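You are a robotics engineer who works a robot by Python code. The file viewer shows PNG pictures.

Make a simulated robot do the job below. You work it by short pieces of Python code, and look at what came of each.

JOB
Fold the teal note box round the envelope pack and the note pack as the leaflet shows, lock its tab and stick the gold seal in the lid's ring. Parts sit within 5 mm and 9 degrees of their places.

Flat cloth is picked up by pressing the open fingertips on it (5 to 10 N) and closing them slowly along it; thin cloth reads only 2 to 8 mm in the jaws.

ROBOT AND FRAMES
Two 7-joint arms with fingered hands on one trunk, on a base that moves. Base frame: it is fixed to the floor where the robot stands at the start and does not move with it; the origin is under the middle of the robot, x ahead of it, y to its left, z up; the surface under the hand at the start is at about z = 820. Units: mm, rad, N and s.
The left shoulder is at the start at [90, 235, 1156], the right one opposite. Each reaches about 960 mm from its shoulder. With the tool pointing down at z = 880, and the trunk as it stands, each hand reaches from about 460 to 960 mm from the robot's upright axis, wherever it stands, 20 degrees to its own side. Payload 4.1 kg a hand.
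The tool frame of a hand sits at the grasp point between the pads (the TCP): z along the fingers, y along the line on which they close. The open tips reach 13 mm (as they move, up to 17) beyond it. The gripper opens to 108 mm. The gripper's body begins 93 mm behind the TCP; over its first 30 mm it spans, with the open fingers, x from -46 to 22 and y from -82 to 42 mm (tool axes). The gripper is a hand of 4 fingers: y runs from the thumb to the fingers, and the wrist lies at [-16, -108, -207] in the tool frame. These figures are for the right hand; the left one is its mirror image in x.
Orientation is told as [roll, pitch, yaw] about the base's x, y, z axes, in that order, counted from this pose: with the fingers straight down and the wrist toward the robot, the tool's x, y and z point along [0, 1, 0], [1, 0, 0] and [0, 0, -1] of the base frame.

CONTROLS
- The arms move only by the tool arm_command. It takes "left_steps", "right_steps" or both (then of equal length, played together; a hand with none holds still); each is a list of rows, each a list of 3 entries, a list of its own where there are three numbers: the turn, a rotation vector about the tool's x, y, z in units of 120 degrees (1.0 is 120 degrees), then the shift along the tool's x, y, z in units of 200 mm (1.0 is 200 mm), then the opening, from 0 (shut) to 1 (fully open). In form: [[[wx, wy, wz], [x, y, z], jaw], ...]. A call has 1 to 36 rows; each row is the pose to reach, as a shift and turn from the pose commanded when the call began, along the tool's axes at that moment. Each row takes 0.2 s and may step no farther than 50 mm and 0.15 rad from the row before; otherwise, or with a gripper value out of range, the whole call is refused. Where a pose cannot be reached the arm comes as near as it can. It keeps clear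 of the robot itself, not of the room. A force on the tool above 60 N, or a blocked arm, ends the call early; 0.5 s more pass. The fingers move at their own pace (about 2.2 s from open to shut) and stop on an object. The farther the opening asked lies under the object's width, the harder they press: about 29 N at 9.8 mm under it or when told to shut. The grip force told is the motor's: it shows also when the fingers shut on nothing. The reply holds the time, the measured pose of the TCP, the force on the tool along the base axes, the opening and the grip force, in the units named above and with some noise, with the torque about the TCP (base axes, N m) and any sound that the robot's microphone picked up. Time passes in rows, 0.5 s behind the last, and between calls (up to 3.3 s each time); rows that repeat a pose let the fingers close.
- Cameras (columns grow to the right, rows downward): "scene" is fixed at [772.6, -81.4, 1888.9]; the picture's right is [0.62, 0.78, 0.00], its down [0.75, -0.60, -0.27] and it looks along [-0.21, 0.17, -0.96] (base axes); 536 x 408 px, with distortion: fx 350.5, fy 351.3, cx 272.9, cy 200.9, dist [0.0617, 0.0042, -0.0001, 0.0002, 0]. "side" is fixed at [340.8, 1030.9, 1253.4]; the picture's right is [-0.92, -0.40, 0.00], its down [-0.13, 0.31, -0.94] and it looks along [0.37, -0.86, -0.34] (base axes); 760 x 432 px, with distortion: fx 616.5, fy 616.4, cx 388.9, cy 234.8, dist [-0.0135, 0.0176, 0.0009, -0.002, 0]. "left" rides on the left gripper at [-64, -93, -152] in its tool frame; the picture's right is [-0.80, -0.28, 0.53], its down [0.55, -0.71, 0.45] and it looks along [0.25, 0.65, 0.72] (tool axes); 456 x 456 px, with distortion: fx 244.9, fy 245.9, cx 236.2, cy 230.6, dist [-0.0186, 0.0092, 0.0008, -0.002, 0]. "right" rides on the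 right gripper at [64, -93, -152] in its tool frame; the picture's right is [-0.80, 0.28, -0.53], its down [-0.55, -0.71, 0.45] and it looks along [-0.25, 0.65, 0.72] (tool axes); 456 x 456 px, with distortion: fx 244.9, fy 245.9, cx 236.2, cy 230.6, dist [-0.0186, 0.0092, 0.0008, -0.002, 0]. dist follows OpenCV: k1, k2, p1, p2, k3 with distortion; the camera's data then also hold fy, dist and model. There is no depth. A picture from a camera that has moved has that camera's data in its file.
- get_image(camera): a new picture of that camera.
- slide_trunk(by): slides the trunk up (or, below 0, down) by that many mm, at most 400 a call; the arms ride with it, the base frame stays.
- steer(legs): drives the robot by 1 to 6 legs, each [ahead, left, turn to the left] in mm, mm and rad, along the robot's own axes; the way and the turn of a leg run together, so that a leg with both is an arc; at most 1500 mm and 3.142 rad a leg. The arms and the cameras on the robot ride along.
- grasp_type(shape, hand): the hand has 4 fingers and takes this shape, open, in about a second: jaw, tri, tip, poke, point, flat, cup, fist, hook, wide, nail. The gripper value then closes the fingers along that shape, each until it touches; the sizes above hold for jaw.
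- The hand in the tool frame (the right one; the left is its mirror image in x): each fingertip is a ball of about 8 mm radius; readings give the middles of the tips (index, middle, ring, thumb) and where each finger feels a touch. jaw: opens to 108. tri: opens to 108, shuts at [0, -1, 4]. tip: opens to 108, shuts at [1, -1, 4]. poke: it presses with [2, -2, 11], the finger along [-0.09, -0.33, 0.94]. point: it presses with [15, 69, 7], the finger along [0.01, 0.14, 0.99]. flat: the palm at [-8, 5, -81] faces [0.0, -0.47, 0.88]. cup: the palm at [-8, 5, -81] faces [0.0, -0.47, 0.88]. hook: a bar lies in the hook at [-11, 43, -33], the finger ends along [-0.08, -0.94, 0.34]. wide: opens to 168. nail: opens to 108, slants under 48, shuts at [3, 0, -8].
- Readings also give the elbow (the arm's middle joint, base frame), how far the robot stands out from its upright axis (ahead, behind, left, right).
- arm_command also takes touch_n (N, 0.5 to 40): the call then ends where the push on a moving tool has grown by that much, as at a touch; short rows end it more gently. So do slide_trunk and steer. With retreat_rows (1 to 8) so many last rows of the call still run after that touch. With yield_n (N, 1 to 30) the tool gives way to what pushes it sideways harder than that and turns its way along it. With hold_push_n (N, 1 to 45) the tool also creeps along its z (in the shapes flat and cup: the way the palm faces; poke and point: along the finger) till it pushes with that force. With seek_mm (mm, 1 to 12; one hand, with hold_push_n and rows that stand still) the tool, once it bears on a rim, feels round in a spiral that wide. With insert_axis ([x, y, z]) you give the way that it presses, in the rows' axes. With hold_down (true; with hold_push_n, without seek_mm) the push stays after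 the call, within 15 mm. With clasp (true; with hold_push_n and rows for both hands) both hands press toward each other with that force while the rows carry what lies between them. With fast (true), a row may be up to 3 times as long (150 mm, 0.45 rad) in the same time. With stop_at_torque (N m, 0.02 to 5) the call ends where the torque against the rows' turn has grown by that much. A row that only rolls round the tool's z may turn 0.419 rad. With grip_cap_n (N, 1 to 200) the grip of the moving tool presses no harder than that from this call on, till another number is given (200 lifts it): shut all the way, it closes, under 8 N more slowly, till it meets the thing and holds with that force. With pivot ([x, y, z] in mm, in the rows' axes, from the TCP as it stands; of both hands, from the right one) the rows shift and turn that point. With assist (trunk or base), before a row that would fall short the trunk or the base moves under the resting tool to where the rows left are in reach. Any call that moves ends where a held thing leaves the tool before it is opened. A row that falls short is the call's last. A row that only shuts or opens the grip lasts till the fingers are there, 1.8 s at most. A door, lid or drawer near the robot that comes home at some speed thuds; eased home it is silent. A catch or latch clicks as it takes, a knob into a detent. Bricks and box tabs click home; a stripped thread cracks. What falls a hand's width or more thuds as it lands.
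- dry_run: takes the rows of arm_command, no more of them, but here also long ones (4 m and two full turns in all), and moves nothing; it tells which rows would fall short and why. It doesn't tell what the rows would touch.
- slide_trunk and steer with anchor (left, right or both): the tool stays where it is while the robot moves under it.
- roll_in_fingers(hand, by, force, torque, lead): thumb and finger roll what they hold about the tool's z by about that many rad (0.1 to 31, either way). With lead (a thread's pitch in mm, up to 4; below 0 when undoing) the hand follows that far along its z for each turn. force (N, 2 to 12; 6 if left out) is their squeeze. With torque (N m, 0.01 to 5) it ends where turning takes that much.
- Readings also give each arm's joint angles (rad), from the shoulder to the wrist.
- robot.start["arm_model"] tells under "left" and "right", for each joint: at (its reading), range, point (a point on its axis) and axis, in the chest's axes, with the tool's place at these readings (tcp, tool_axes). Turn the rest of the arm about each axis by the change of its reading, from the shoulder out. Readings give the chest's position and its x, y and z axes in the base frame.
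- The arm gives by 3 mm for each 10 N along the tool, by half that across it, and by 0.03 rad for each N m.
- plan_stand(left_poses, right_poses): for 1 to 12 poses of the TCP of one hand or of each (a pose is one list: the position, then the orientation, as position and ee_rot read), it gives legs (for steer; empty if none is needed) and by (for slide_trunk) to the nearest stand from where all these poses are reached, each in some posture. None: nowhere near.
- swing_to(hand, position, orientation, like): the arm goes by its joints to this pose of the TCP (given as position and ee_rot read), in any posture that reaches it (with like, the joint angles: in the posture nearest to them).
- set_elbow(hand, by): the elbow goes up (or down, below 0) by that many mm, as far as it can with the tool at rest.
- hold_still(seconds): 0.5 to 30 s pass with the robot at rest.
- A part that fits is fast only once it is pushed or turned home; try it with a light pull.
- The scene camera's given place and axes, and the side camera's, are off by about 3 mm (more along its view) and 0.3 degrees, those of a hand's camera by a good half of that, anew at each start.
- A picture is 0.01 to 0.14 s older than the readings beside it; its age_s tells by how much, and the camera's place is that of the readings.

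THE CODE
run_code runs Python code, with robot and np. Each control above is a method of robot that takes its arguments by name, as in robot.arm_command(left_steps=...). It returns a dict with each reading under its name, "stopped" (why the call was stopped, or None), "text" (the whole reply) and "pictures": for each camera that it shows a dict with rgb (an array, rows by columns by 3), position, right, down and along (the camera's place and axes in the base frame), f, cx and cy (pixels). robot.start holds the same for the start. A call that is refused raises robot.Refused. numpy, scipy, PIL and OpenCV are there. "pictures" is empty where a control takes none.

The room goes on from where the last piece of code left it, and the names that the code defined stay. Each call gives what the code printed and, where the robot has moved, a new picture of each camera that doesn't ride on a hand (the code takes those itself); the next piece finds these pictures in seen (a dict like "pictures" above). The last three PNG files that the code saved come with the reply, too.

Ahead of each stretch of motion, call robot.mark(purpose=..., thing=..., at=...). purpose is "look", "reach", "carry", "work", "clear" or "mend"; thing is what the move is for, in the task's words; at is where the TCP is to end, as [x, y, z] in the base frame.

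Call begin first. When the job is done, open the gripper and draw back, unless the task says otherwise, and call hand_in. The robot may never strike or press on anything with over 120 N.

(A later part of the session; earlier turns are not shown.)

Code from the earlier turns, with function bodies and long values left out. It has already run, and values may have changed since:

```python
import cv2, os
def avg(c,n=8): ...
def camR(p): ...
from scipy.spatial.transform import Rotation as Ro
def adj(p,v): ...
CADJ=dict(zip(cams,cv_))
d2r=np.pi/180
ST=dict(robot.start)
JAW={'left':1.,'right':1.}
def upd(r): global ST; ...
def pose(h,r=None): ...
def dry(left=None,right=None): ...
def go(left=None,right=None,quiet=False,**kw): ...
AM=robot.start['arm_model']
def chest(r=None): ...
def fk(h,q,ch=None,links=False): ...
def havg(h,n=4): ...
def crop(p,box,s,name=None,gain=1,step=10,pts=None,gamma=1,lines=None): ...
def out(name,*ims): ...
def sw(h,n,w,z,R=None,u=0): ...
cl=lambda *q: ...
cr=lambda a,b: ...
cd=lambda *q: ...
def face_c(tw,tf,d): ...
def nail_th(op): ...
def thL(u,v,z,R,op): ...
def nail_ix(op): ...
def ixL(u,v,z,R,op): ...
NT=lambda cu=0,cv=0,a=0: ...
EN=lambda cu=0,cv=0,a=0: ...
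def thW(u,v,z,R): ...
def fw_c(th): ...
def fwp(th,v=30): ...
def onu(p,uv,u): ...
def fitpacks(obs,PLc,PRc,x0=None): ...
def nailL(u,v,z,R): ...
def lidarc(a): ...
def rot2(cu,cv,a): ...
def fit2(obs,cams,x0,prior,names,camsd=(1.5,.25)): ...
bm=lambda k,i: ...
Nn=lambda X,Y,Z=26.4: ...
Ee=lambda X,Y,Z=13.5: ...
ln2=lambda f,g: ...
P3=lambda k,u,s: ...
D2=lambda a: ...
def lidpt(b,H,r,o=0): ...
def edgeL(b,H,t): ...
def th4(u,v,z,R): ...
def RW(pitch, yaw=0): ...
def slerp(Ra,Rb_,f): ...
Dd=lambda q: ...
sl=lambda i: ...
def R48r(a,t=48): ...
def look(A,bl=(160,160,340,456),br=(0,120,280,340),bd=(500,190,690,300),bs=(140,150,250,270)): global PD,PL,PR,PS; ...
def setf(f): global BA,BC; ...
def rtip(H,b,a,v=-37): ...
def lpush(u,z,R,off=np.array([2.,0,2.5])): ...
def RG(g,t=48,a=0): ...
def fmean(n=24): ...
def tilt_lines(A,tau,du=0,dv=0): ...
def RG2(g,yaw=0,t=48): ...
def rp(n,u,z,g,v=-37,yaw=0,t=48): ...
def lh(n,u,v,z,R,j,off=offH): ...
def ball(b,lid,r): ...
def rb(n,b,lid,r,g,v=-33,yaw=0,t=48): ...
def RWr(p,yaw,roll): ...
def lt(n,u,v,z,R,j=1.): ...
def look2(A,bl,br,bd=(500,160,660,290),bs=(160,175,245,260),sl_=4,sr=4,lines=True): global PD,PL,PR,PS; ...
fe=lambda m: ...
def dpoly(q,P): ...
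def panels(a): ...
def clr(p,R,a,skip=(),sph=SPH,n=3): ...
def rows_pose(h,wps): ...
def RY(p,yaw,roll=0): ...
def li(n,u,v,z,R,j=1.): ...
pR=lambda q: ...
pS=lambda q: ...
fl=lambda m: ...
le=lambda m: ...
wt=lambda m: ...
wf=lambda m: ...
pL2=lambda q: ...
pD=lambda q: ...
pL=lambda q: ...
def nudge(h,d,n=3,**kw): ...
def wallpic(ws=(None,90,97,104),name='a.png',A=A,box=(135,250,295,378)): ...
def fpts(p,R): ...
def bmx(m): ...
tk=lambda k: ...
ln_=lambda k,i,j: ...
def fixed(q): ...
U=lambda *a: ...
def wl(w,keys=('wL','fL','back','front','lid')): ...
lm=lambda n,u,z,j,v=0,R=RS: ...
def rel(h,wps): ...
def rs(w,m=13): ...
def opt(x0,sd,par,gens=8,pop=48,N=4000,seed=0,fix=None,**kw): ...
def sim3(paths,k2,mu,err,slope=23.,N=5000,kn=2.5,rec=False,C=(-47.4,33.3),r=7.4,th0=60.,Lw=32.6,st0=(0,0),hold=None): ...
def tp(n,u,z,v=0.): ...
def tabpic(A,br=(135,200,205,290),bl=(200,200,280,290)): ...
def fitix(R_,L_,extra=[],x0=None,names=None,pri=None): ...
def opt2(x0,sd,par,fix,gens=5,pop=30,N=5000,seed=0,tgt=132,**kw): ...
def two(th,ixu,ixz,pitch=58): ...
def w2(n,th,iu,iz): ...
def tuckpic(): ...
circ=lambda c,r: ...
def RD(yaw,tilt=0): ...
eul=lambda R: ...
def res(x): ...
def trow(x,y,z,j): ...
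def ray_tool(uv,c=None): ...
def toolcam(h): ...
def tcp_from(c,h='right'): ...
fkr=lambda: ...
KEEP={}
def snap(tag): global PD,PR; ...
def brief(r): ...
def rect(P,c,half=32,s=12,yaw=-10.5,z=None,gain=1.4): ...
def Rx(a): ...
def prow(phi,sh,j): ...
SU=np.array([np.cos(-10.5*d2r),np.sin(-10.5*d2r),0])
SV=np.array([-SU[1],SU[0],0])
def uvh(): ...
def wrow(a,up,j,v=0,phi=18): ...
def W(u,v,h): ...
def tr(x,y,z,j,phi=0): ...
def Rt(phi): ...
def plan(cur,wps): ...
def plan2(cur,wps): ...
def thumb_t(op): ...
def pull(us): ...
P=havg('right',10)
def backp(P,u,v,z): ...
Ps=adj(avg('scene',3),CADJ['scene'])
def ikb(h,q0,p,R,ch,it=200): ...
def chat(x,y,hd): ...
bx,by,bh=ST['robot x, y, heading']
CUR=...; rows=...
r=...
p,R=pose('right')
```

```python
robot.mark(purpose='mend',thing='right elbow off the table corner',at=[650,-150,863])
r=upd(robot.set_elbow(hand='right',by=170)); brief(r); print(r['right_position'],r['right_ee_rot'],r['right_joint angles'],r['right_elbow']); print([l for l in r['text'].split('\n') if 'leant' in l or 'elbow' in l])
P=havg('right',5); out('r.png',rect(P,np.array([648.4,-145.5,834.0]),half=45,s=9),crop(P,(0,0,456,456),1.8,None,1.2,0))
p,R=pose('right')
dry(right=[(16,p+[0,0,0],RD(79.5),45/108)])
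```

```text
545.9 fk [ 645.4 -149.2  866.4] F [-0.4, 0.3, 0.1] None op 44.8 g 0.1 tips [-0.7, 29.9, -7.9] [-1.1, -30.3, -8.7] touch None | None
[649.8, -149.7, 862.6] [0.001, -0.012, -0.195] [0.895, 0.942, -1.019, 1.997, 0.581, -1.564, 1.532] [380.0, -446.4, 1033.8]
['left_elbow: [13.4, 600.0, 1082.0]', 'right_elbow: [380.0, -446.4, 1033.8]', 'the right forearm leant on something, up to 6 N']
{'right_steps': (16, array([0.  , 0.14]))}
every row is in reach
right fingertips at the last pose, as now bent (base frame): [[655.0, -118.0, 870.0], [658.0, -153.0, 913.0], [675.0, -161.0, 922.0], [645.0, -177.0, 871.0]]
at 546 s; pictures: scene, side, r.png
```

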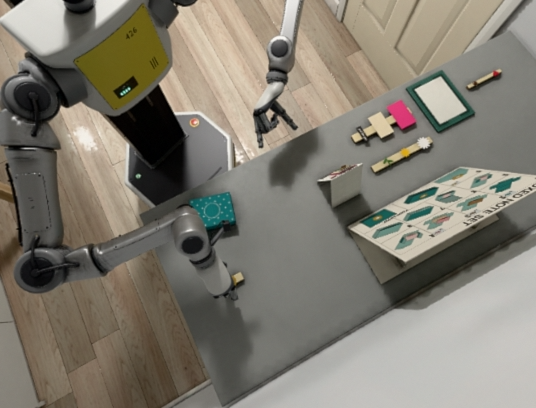

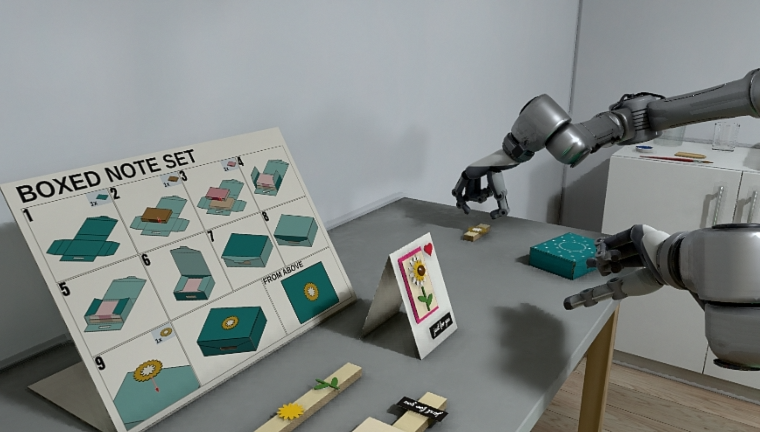

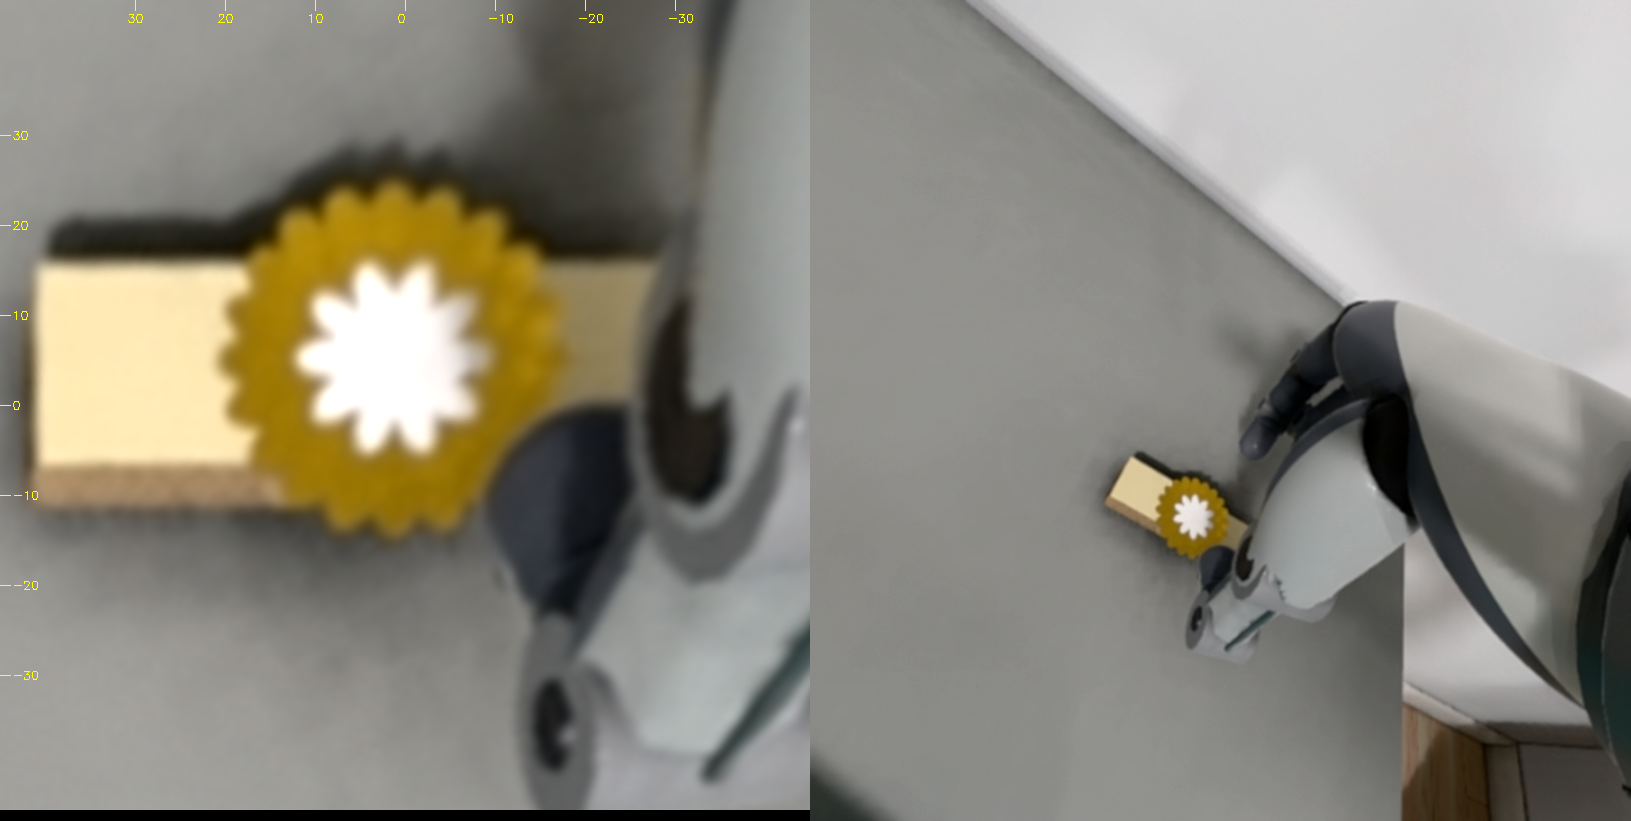

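```python
SC=np.array([652.8,-145.1,832.0])
robot.mark(purpose='reach',thing='gold seal',at=[652.8,-145.1,832])
r=go(right=[(13,SC+[0,0,22],RD(70,1.5),43/108),(5,SC+[0,0,10],RD(79.5,1.5),42/108)],quiet=True); brief(r)
print(r['right_position'],r['right_ee_rot'],r['right_joint angles'],r['right_elbow']); print([l for l in r['text'].split('\n') if 'leant' in l or 'short' in l])
P=havg('right',6); PD=adj(avg('side',6),CADJ['side'])
out('r.png',rect(P,SC,half=45,s=9),crop(PD,(450,195,510,250),14,None,1.2,10))
```

```text
550.5 fk [ 648.9 -142.9  845.8] F [0.4, -0.2, -0.6] None op 43.1 g 0.1 tips [-0.1, 29.3, -8.0] [-1.1, -30.3, -8.7] touch None | None
[651.2, -143.1, 840.8] [0.003, -0.023, 1.385] [1.018, 1.08, -1.052, 1.672, 1.749, -0.904, -0.557] [378.1, -471.1, 1098.9]
[]
at 550 s; pictures: scene, side, r.png
```

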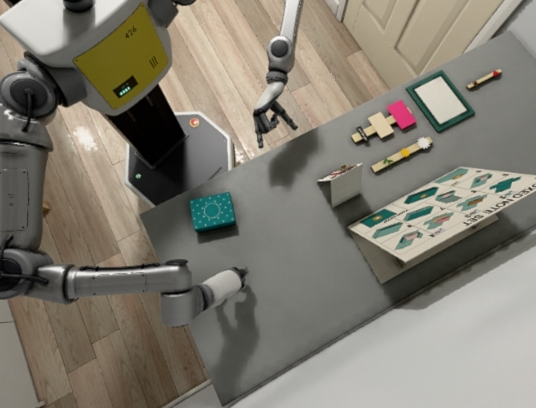

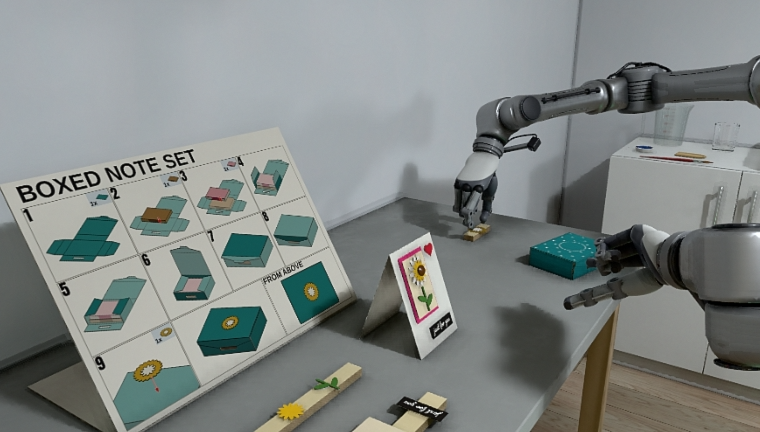

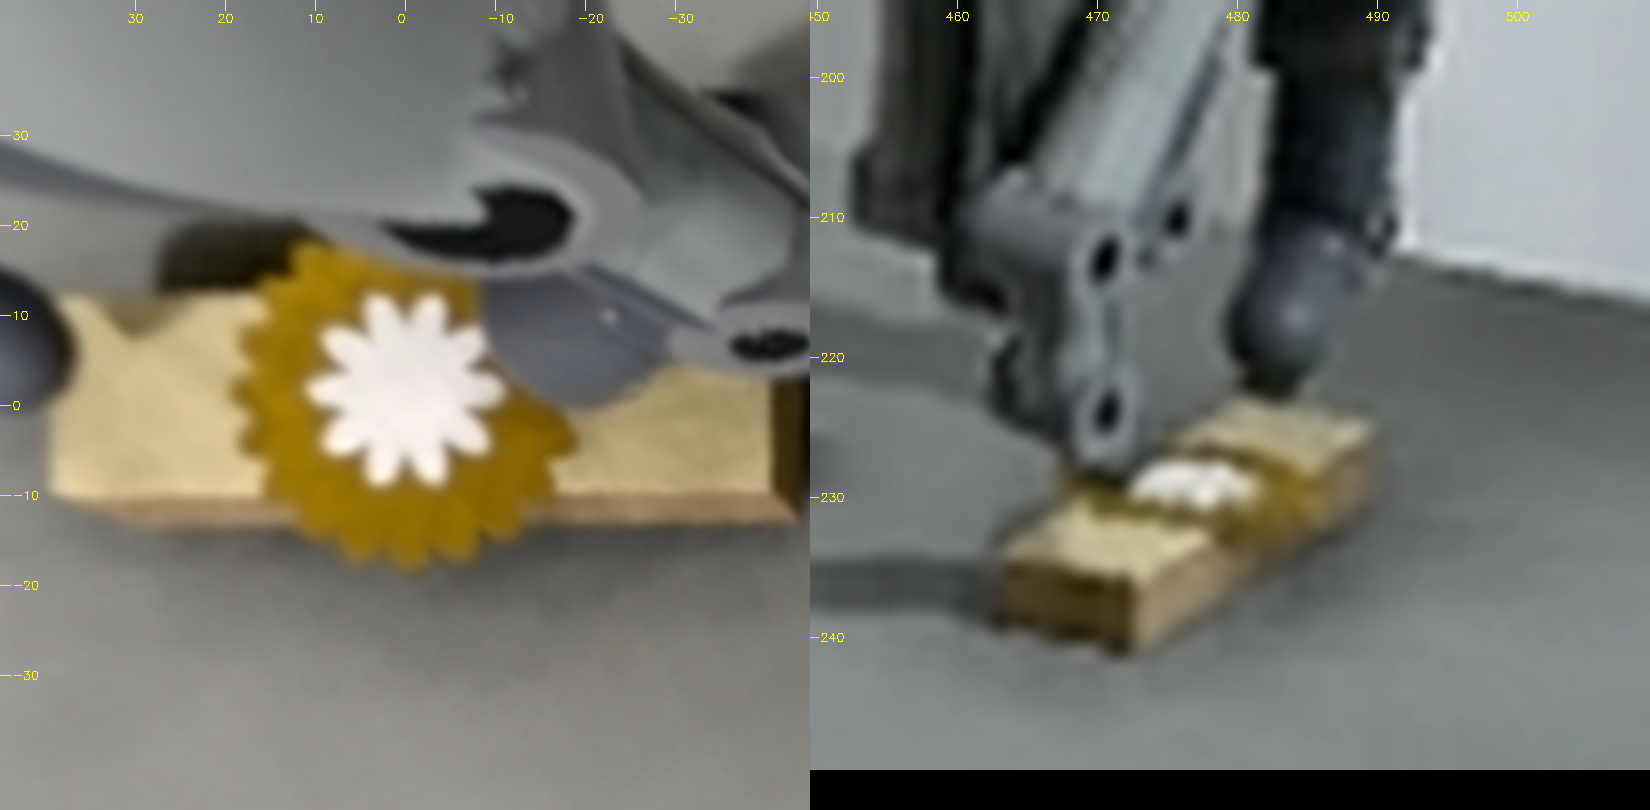

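```python
def tcp_from_cam(P):
    Rc=camR(P) # rows: right, down, along
    M=np.array([[-0.80,0.28,-0.53],[-0.55,-0.71,0.45],[-0.25,0.65,0.72]]); u,s,vt=np.linalg.svd(M); M=u@vt
    R=Rc.T@M; return np.array(P['position'])-R@np.array([64,-93,-152.]),R
Praw=avg('right',8); pt,Rtl=tcp_from_cam(Praw); print(pt.round(1))
c=SC+1.7*SU+0*SV
print('seal in tool',(pose('right')[1].T@(c-pt)).round(1))
# same for the gripped picture (KEEP 43)
P43=KEEP['43'][0]; pt43,_=tcp_from_cam(P43); print(pt43.round(1), tcp_from_cam(P)[0].round(1))
out('r.png',rect(P43,SC,half=45,s=9),crop(P,(150,200,300,350),5.4,None,1.2,10,pts=[pose('right')[0]+pose('right')[1]@np.array(t) for t in (ST['right_fingertips'][0],ST['right_fingertips'][3])]))
```

```text
[ 653.  -142.1  842.1]
seal in tool [-2.1 -3.3 10. ]
[ 652.4 -145.7  823. ] [ 652.4 -143.6  843.2]
at 550 s; pictures: r.png
```

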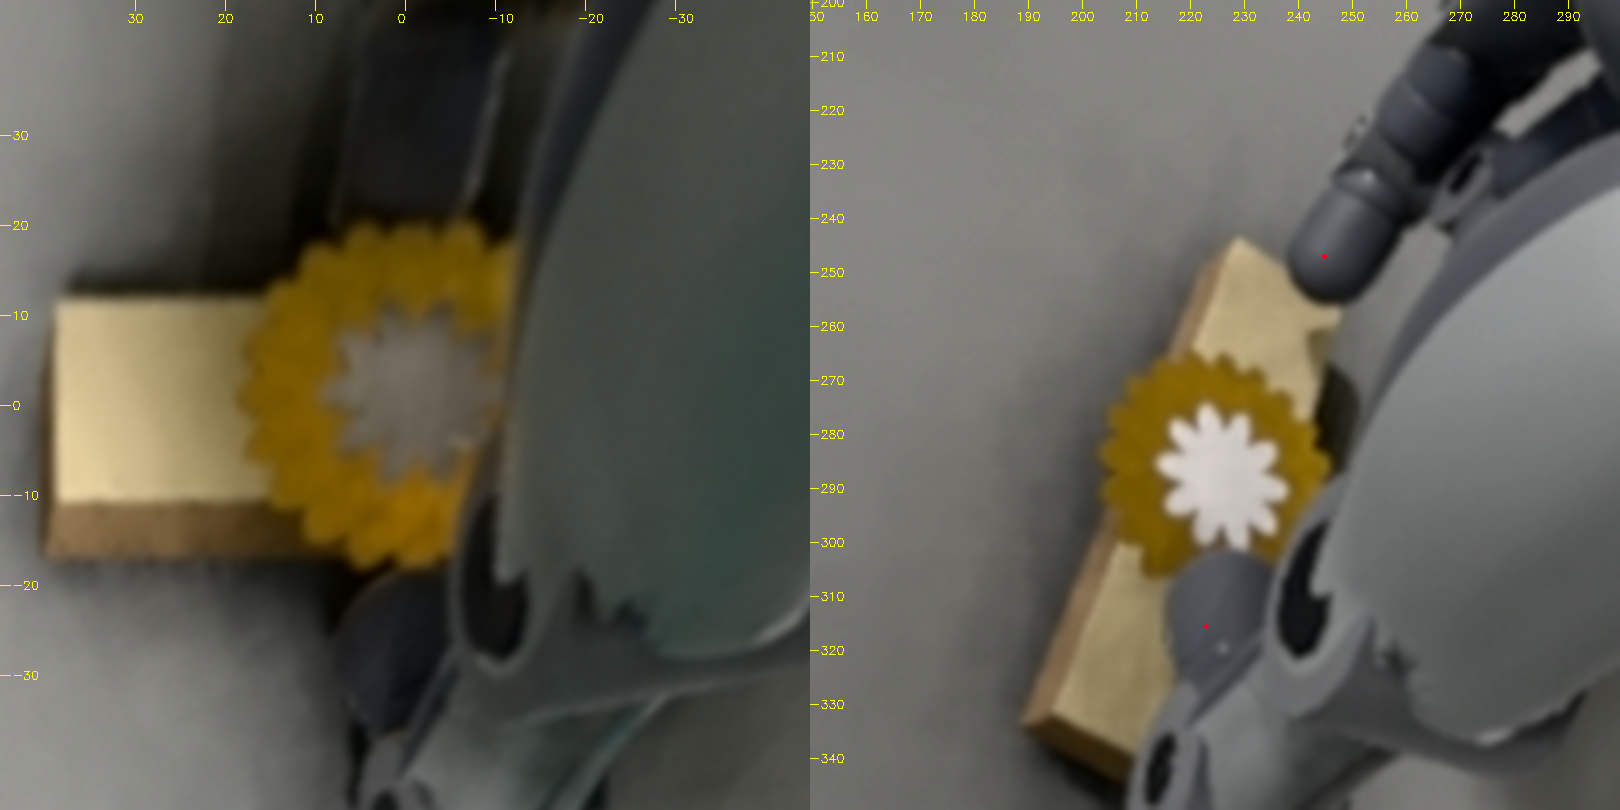

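```python
robot.mark(purpose='reach',thing='gold seal',at=[654.5,-145.4,832])
j=41/108
rows=[trow(-1.8,-0.9,2,j),trow(-3.3,-1.7,4,j),trow(-3.3,-1.7,6,j),trow(-3.3,-1.7,7.5,j),trow(-3.3,-1.7,9,j),trow(-3.3,-1.7,10.5,j),trow(-3.3,-1.7,12,j),trow(-3.3,-1.7,13.5,j)]
print(rows[0])
r=upd(robot.arm_command(right_steps=rows,touch_n=2.5)); JAW['right']=j; brief(r); print(r['right_torque'])
def snap2(tag):
    PR=havg('right',6); PD=adj(avg('side',6),CADJ['side']); KEEP[tag]=(PR,PD,fkr(),ST['right_fingertips'])
    out('z_%s.png'%tag,crop(PR,(185,235,275,325),9,None,1.3,10),crop(PD,(455,205,505,250),16,None,1.3,10))
snap2('44')
```

```text
[[0, 0, 0], [-0.009000000000000001, -0.0045000000000000005, 0.01], 0.37962962962962965]
552.5 fk [ 652.3 -146.4  837.8] F [0.5, 0.7, 1.9] None op 40.6 g 0.1 tips [0.6, 28.4, -8.5] [-0.8, -28.8, -9.1] touch [None, None, None, [4.0, -25.9, 0.6]] | stopped in row 8 (right hand): the force on the tool changed by as much as was asked; the commanded pose now lies on the row's line, as far along as the tool got
[-0.02, -0.02, 0.01]
at 552 s; pictures: scene, side, z_44.png
```

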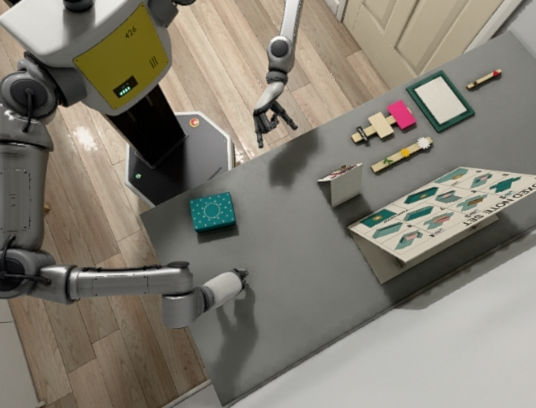

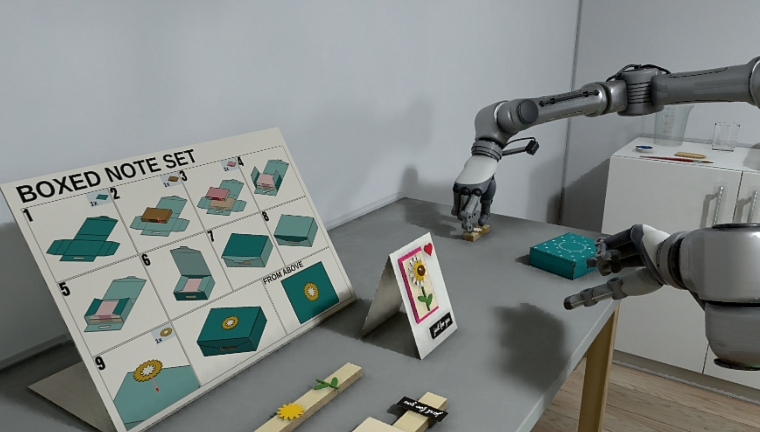

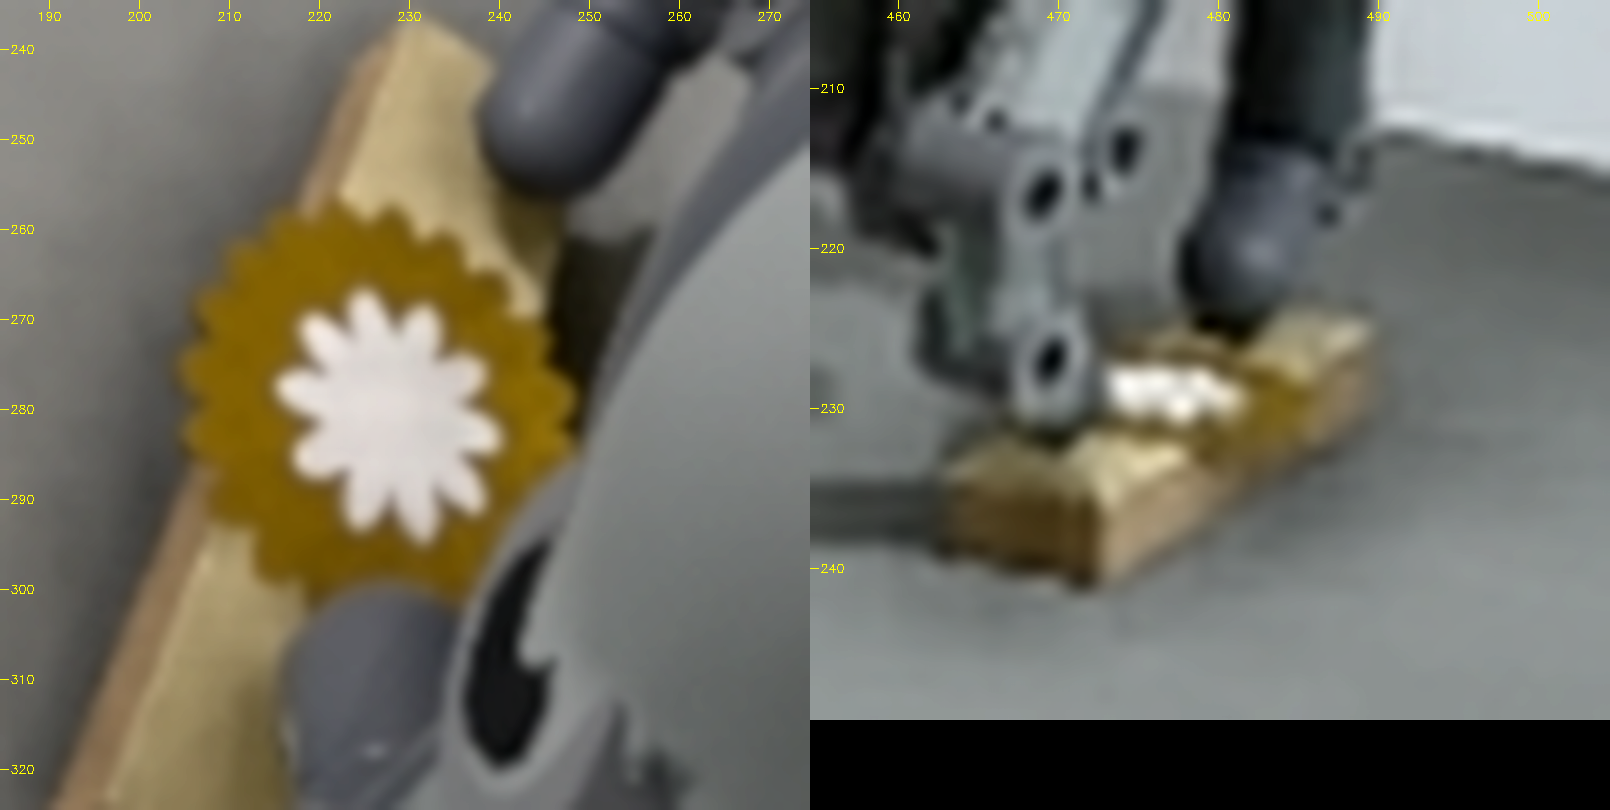

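```python
robot.mark(purpose='work',thing='gold seal',at=[654.5,-145.4,832])
def srow(phi,x,y,z,op): return prow(phi,(x,y,z),op/108)
rows=[srow(-0.5,0,0,0,41)]*3+[srow(-0.5,0,0,0,o) for o in (38,34,30,26,22,22,22,22)]
r=upd(robot.arm_command(right_steps=rows,grip_cap_n=5,hold_push_n=3)); JAW['right']=22/108; brief(r); print(r['right_torque']); snap2('45')
```

```text
554.2 fk [ 652.4 -146.4  837.8] F [0.4, -0.2, 1.8] [0.07, -0.21, 2.22] op 33.6 g 0.1 tips [0.6, 25.5, -6.6] [-1.5, -24.7, -8.9] touch [None, None, None, [4.1, -21.8, 1.0]] | stopped in row 5 (right hand): the held thing left the tool; the commanded pose is now the measured one
[-0.03, 0.04, -0.01]
at 554 s; pictures: scene, side, z_45.png
```

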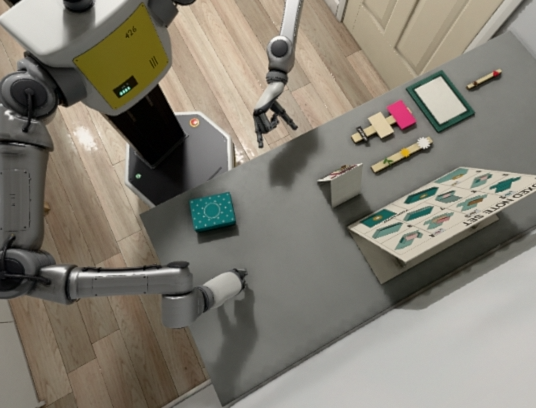

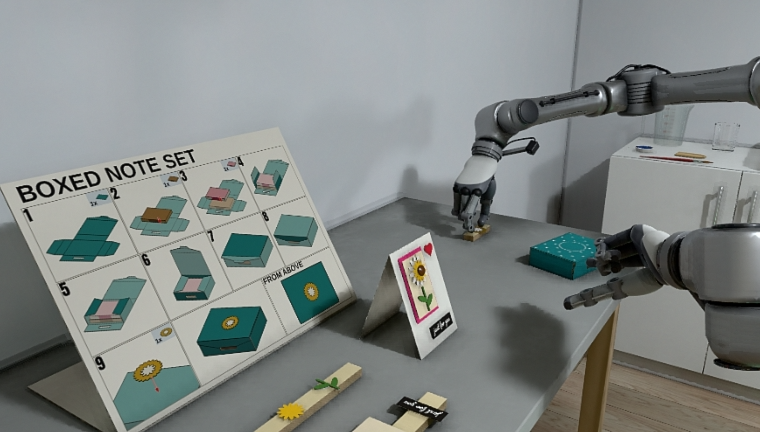

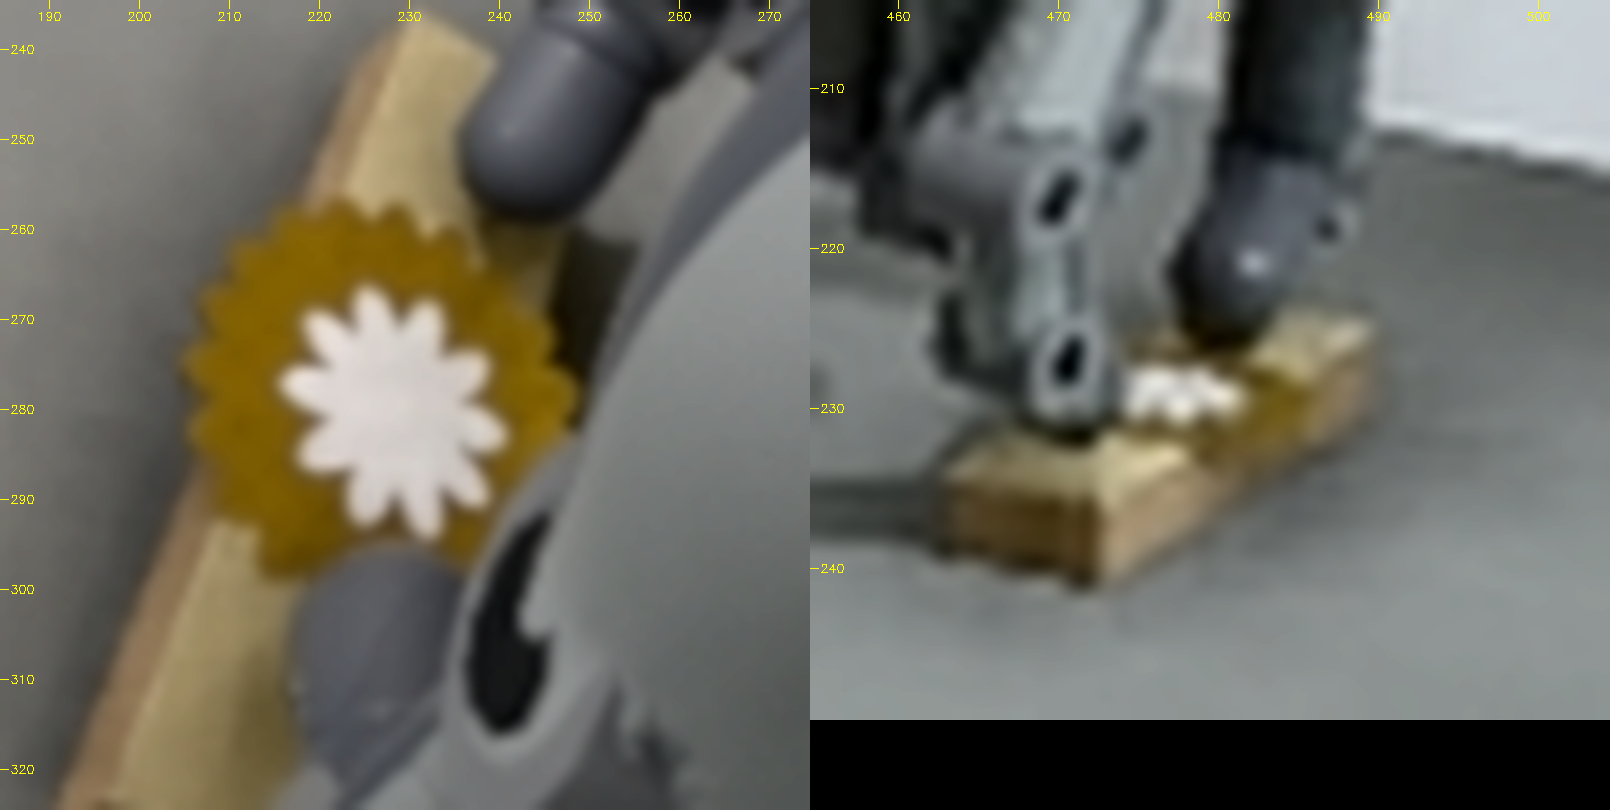

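```python
P=KEEP['45'][0]; pt,Rtl=tcp_from_cam(P); Rtl=pose('right')[1]; print(pt.round(1),ST['right_position'],ST['right_ee_rot'])
zs=pt[2]-2.0
a=rect(P,np.r_[SC[:2],zs],half=45,s=9); b=rect(P,np.r_[SC[:2],zs+8.5],half=45,s=9)
out('r.png',a,b)
for i in (0,3):
    q=pt+Rtl@np.array(ST['right_fingertips'][i])-SC; print(round(q@SU,1),round(q@SV,1),round(q[2],1))
```

```text
[ 654.  -146.6  835.2] [655.3, -145.8, 832.7] [0.003, -0.023, 1.385]
0.9 24.1 10.4
2.9 -26.2 11.6
at 554 s; pictures: r.png
```

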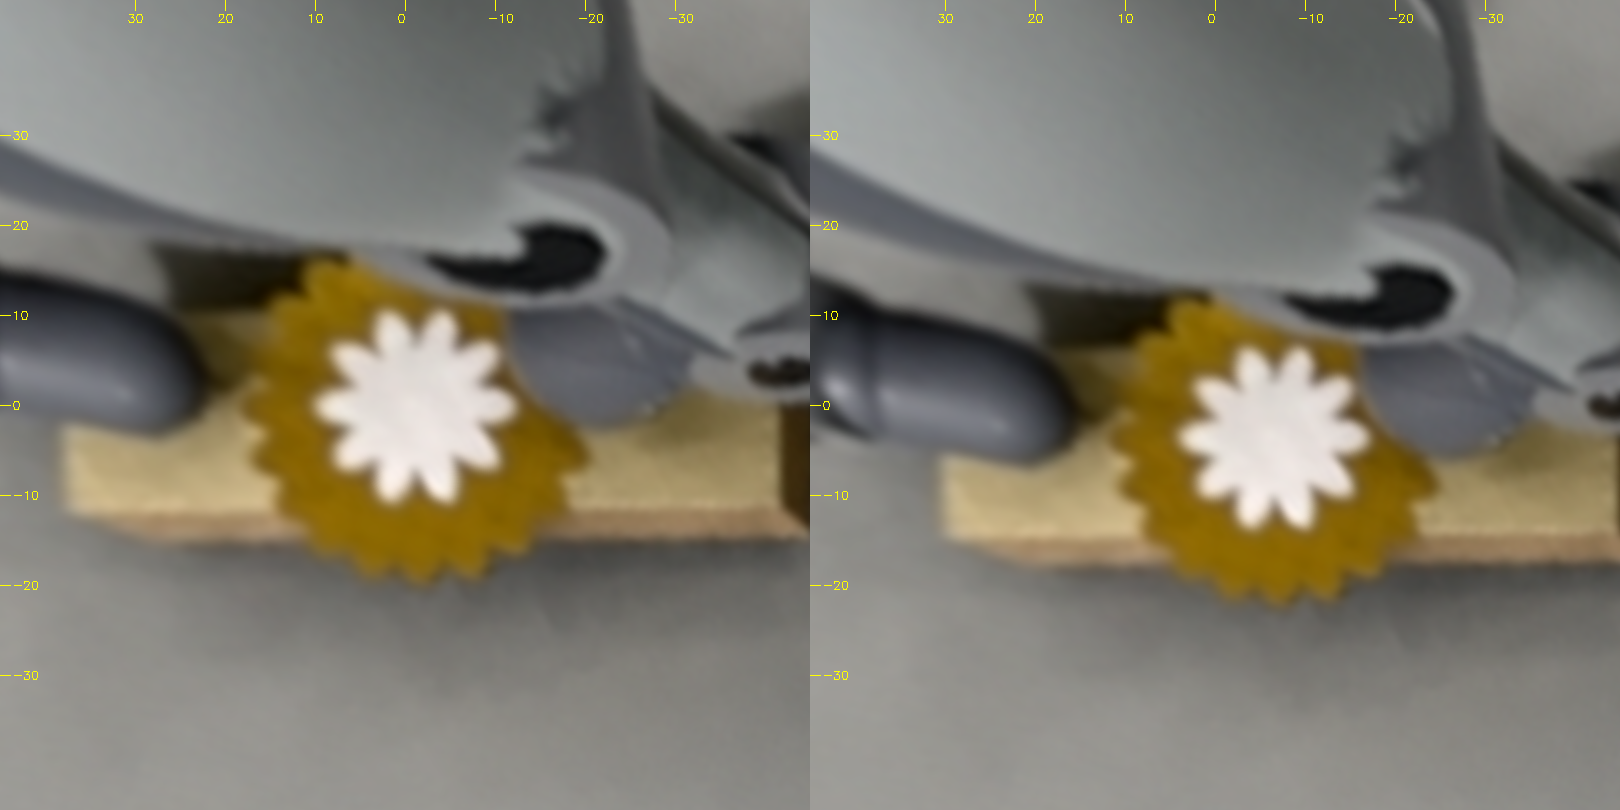

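```python
robot.mark(purpose='work',thing='gold seal',at=[654.5,-145.4,832])
rows=[srow(-0.8,0,0,0,33.6)]*3+[srow(-0.8,0,0,0,o) for o in (20,20,20,20,20,20)]
r=upd(robot.arm_command(right_steps=rows,grip_cap_n=5,hold_push_n=4)); JAW['right']=20/108; brief(r); print(r['right_torque'],r['right_ee_rot']); snap2('46')
```

```text
556.4 fk [ 652.3 -146.5  836.6] F [1.4, 0.2, 4.9] [0.08, -0.09, 4.16] op 29.9 g 5.5 tips [1.7, 22.1, -8.3] [-1.5, -24.7, -8.9] touch [[3.7, 19.5, 1.2], None, None, [2.2, -21.3, 0.2]] | None
[0.02, 0.0, -0.02] [0.0, -0.008, 1.383]
at 556 s; pictures: scene, side, z_46.png
```

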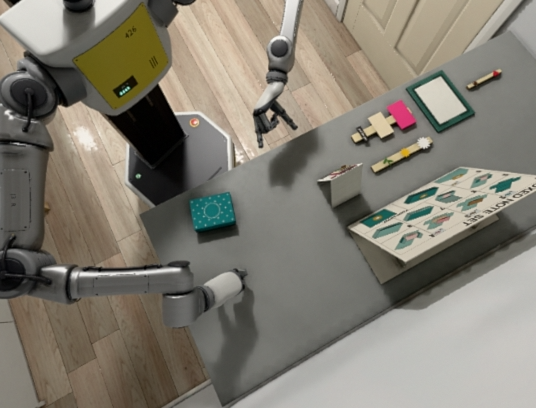

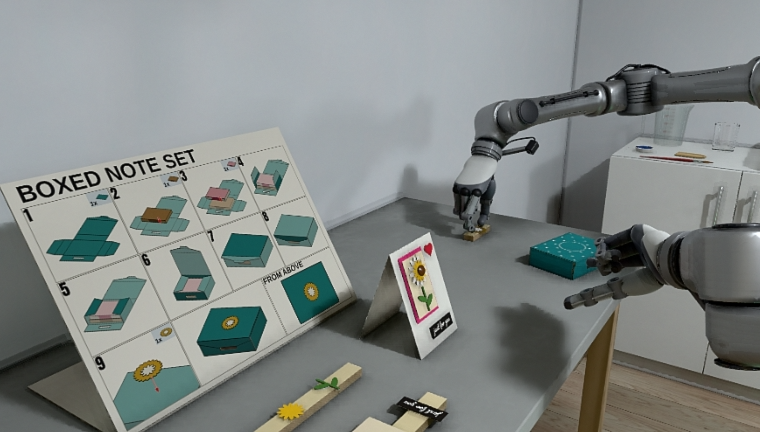

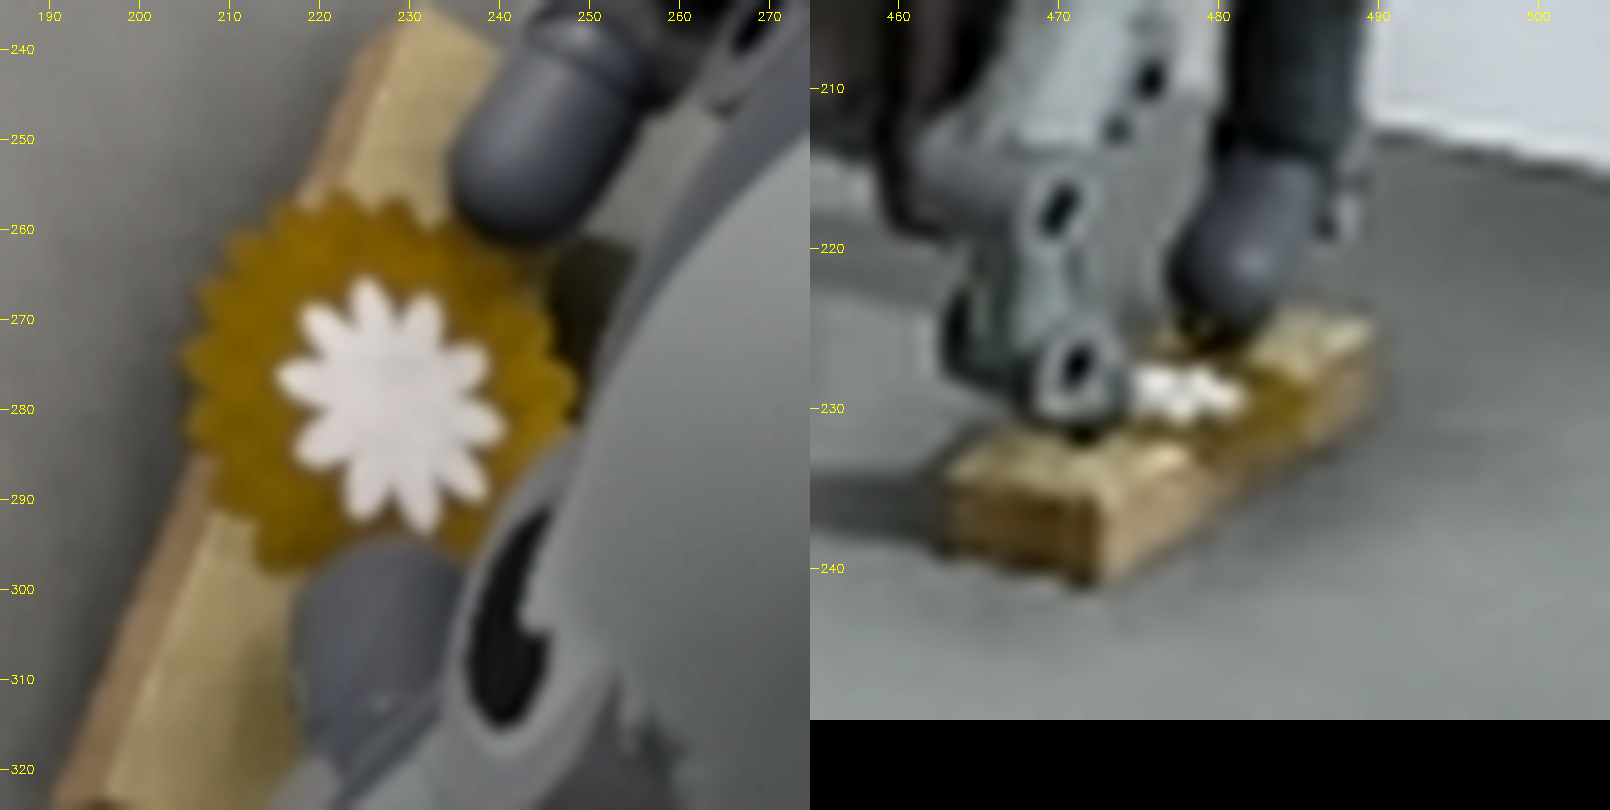

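```python
robot.mark(purpose='work',thing='gold seal',at=[654.5,-145.4,832])
rows=[srow(0,0,0,0,12)]*5
r=upd(robot.arm_command(right_steps=rows,grip_cap_n=13,hold_push_n=5)); JAW['right']=12/108; brief(r); print(r['right_torque'],r['right_ee_rot']); snap2('47')
```

```text
557.9 fk [ 652.4 -146.6  837.2] F [2.6, -0.7, 4.8] [1.29, -0.61, 4.67] op 30.2 g 12.8 tips [0.6, 22.3, -8.0] [-1.5, -24.7, -8.9] touch [[2.1, 18.8, -0.7], None, None, [3.0, -21.2, 0.3]] | None
[0.07, 0.0, 0.02] [0.0, -0.008, 1.385]
at 558 s; pictures: scene, side, z_47.png
```

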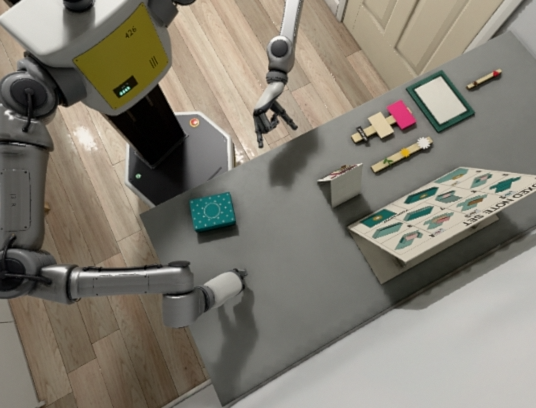

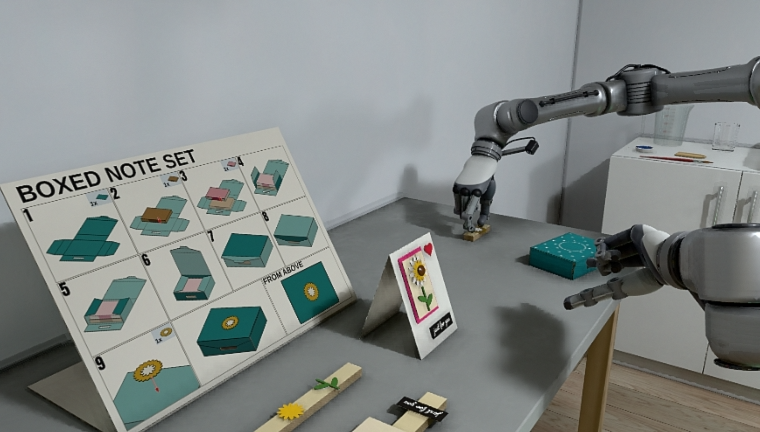

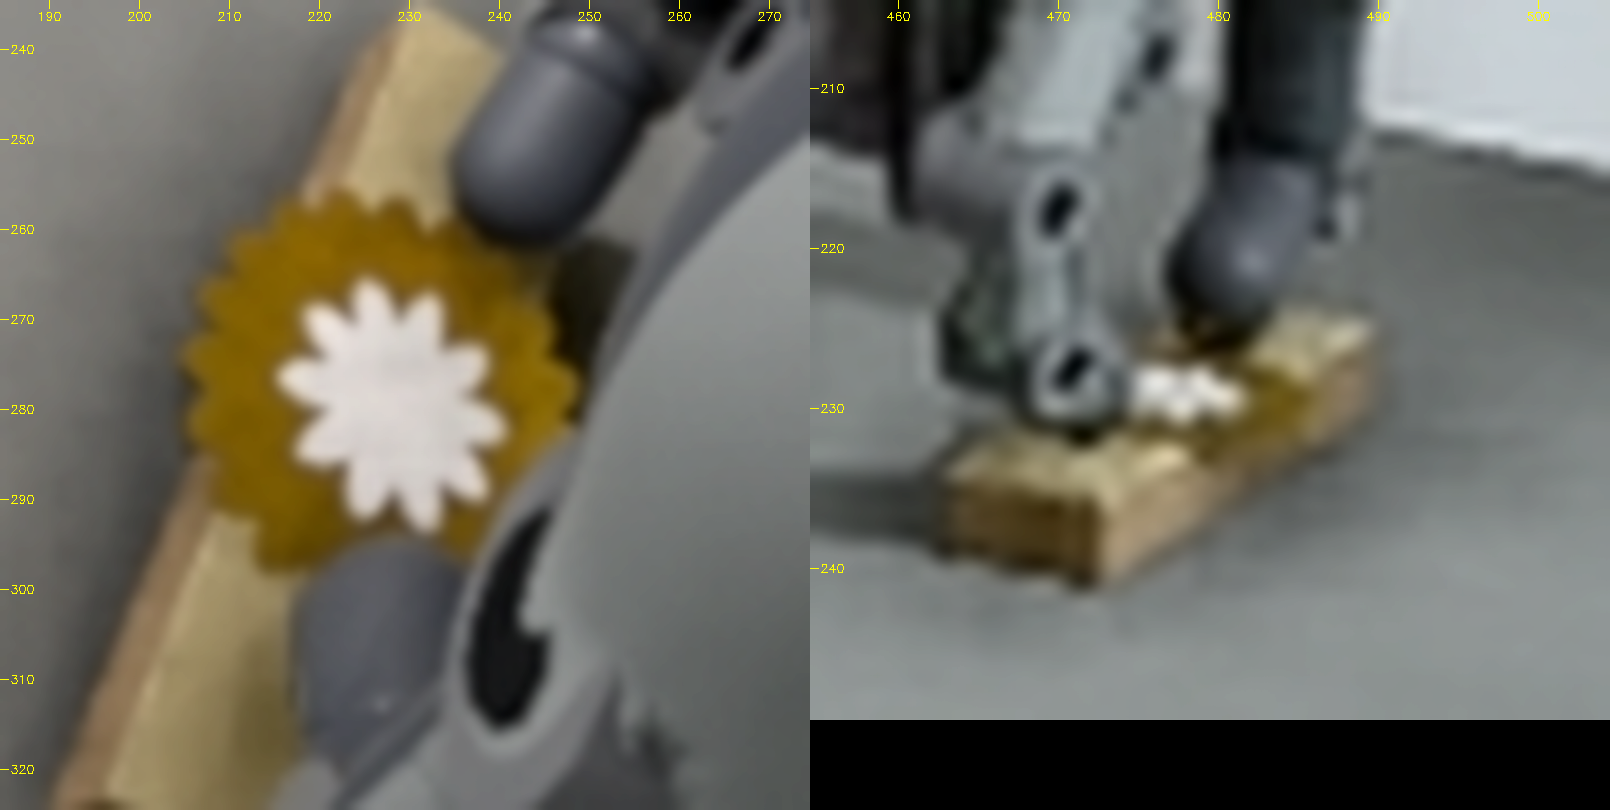

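```python
robot.mark(purpose='work',thing='gold seal',at=[654.5,-145.4,838])
rows=[srow(0,0,0,-z,12) for z in (1.5,3,4.5,5.5,5.5,5.5,5.5)]
r=upd(robot.arm_command(right_steps=rows,grip_cap_n=13)); brief(r); print(r['right_torque'],r['right_ee_rot']); snap2('48')
```

```text
560.2 fk [ 652.4 -145.5  842.4] F [1.0, 0.8, 1.4] [0.54, -1.28, 5.12] op 9.2 g 5.9 tips [2.8, 8.0, -9.7] [2.5, -9.2, -11.1] touch [None, None, None, [-2.6, -2.7, -4.1]] | stopped in row 7 (right hand): the held thing left the tool; the commanded pose is now the measured one
[-0.01, 0.01, 0.0] [0.0, -0.008, 1.385]
at 560 s; pictures: scene, side, z_48.png
```

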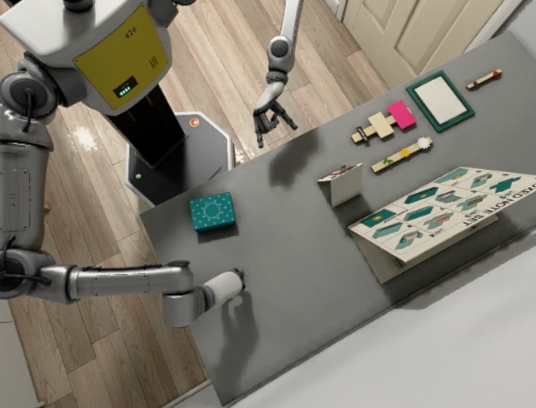

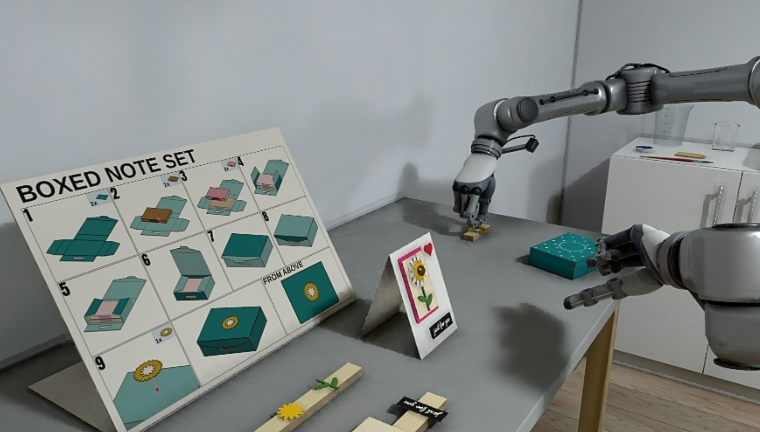

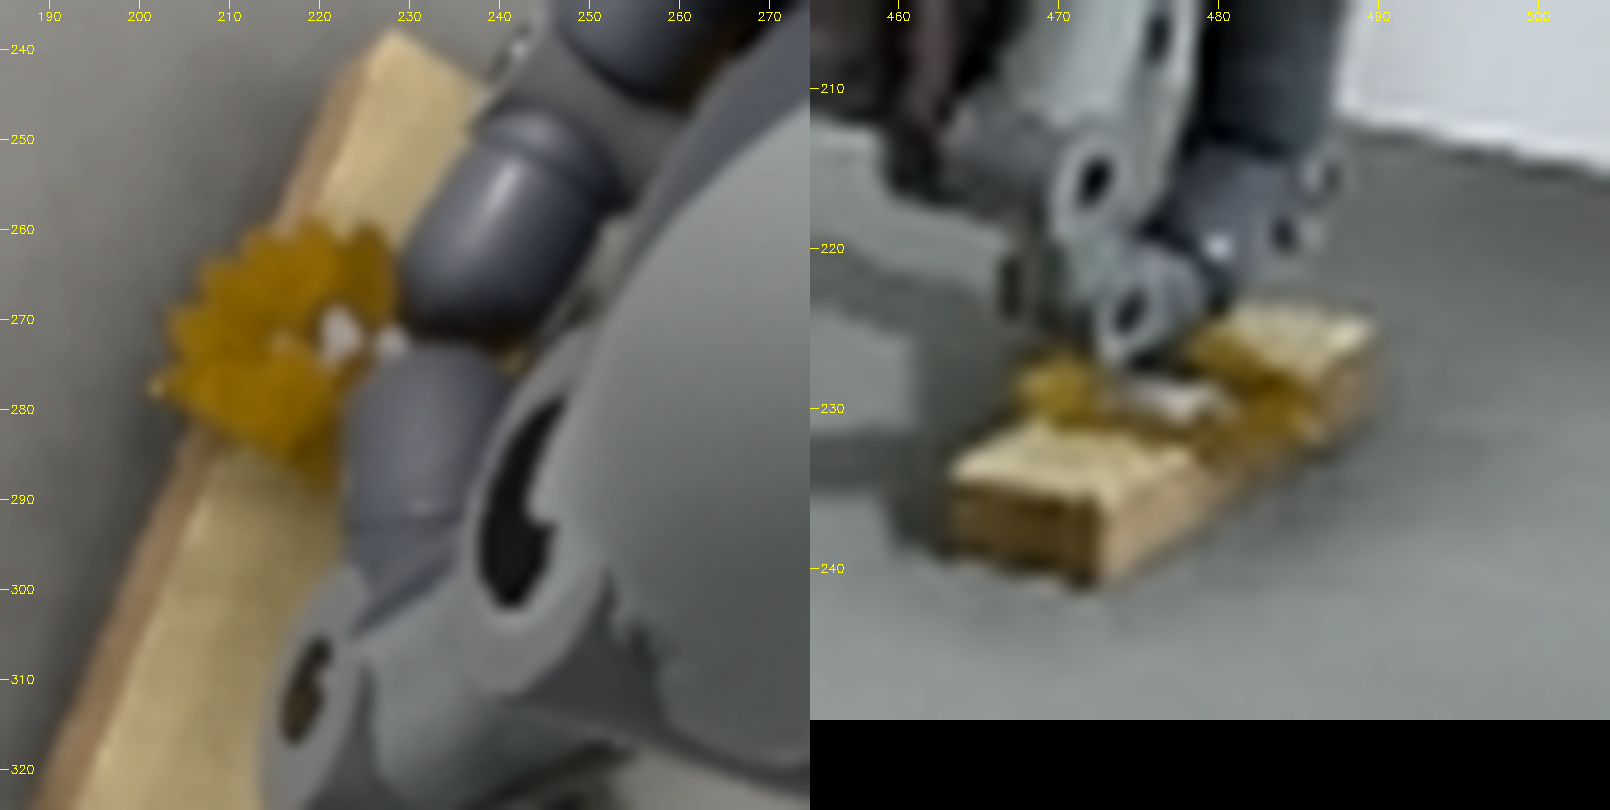

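```python
P=havg('right',12); PD=adj(avg('side',12),CADJ['side']); pt,_=tcp_from_cam(P)
out('r.png',crop(P,(190,245,260,305),13,None,1.6,10),crop(PD,(460,213,495,243),22,None,1.3,5))
out('r2.png',rect(P,np.r_[SC[:2],pt[2]-7.2],half=35,s=11),rect(KEEP['47'][0],np.r_[SC[:2],tcp_from_cam(KEEP['47'][0])[0][2]-2],half=35,s=11))
```

```text
at 560 s; pictures: r.png, r2.png
```

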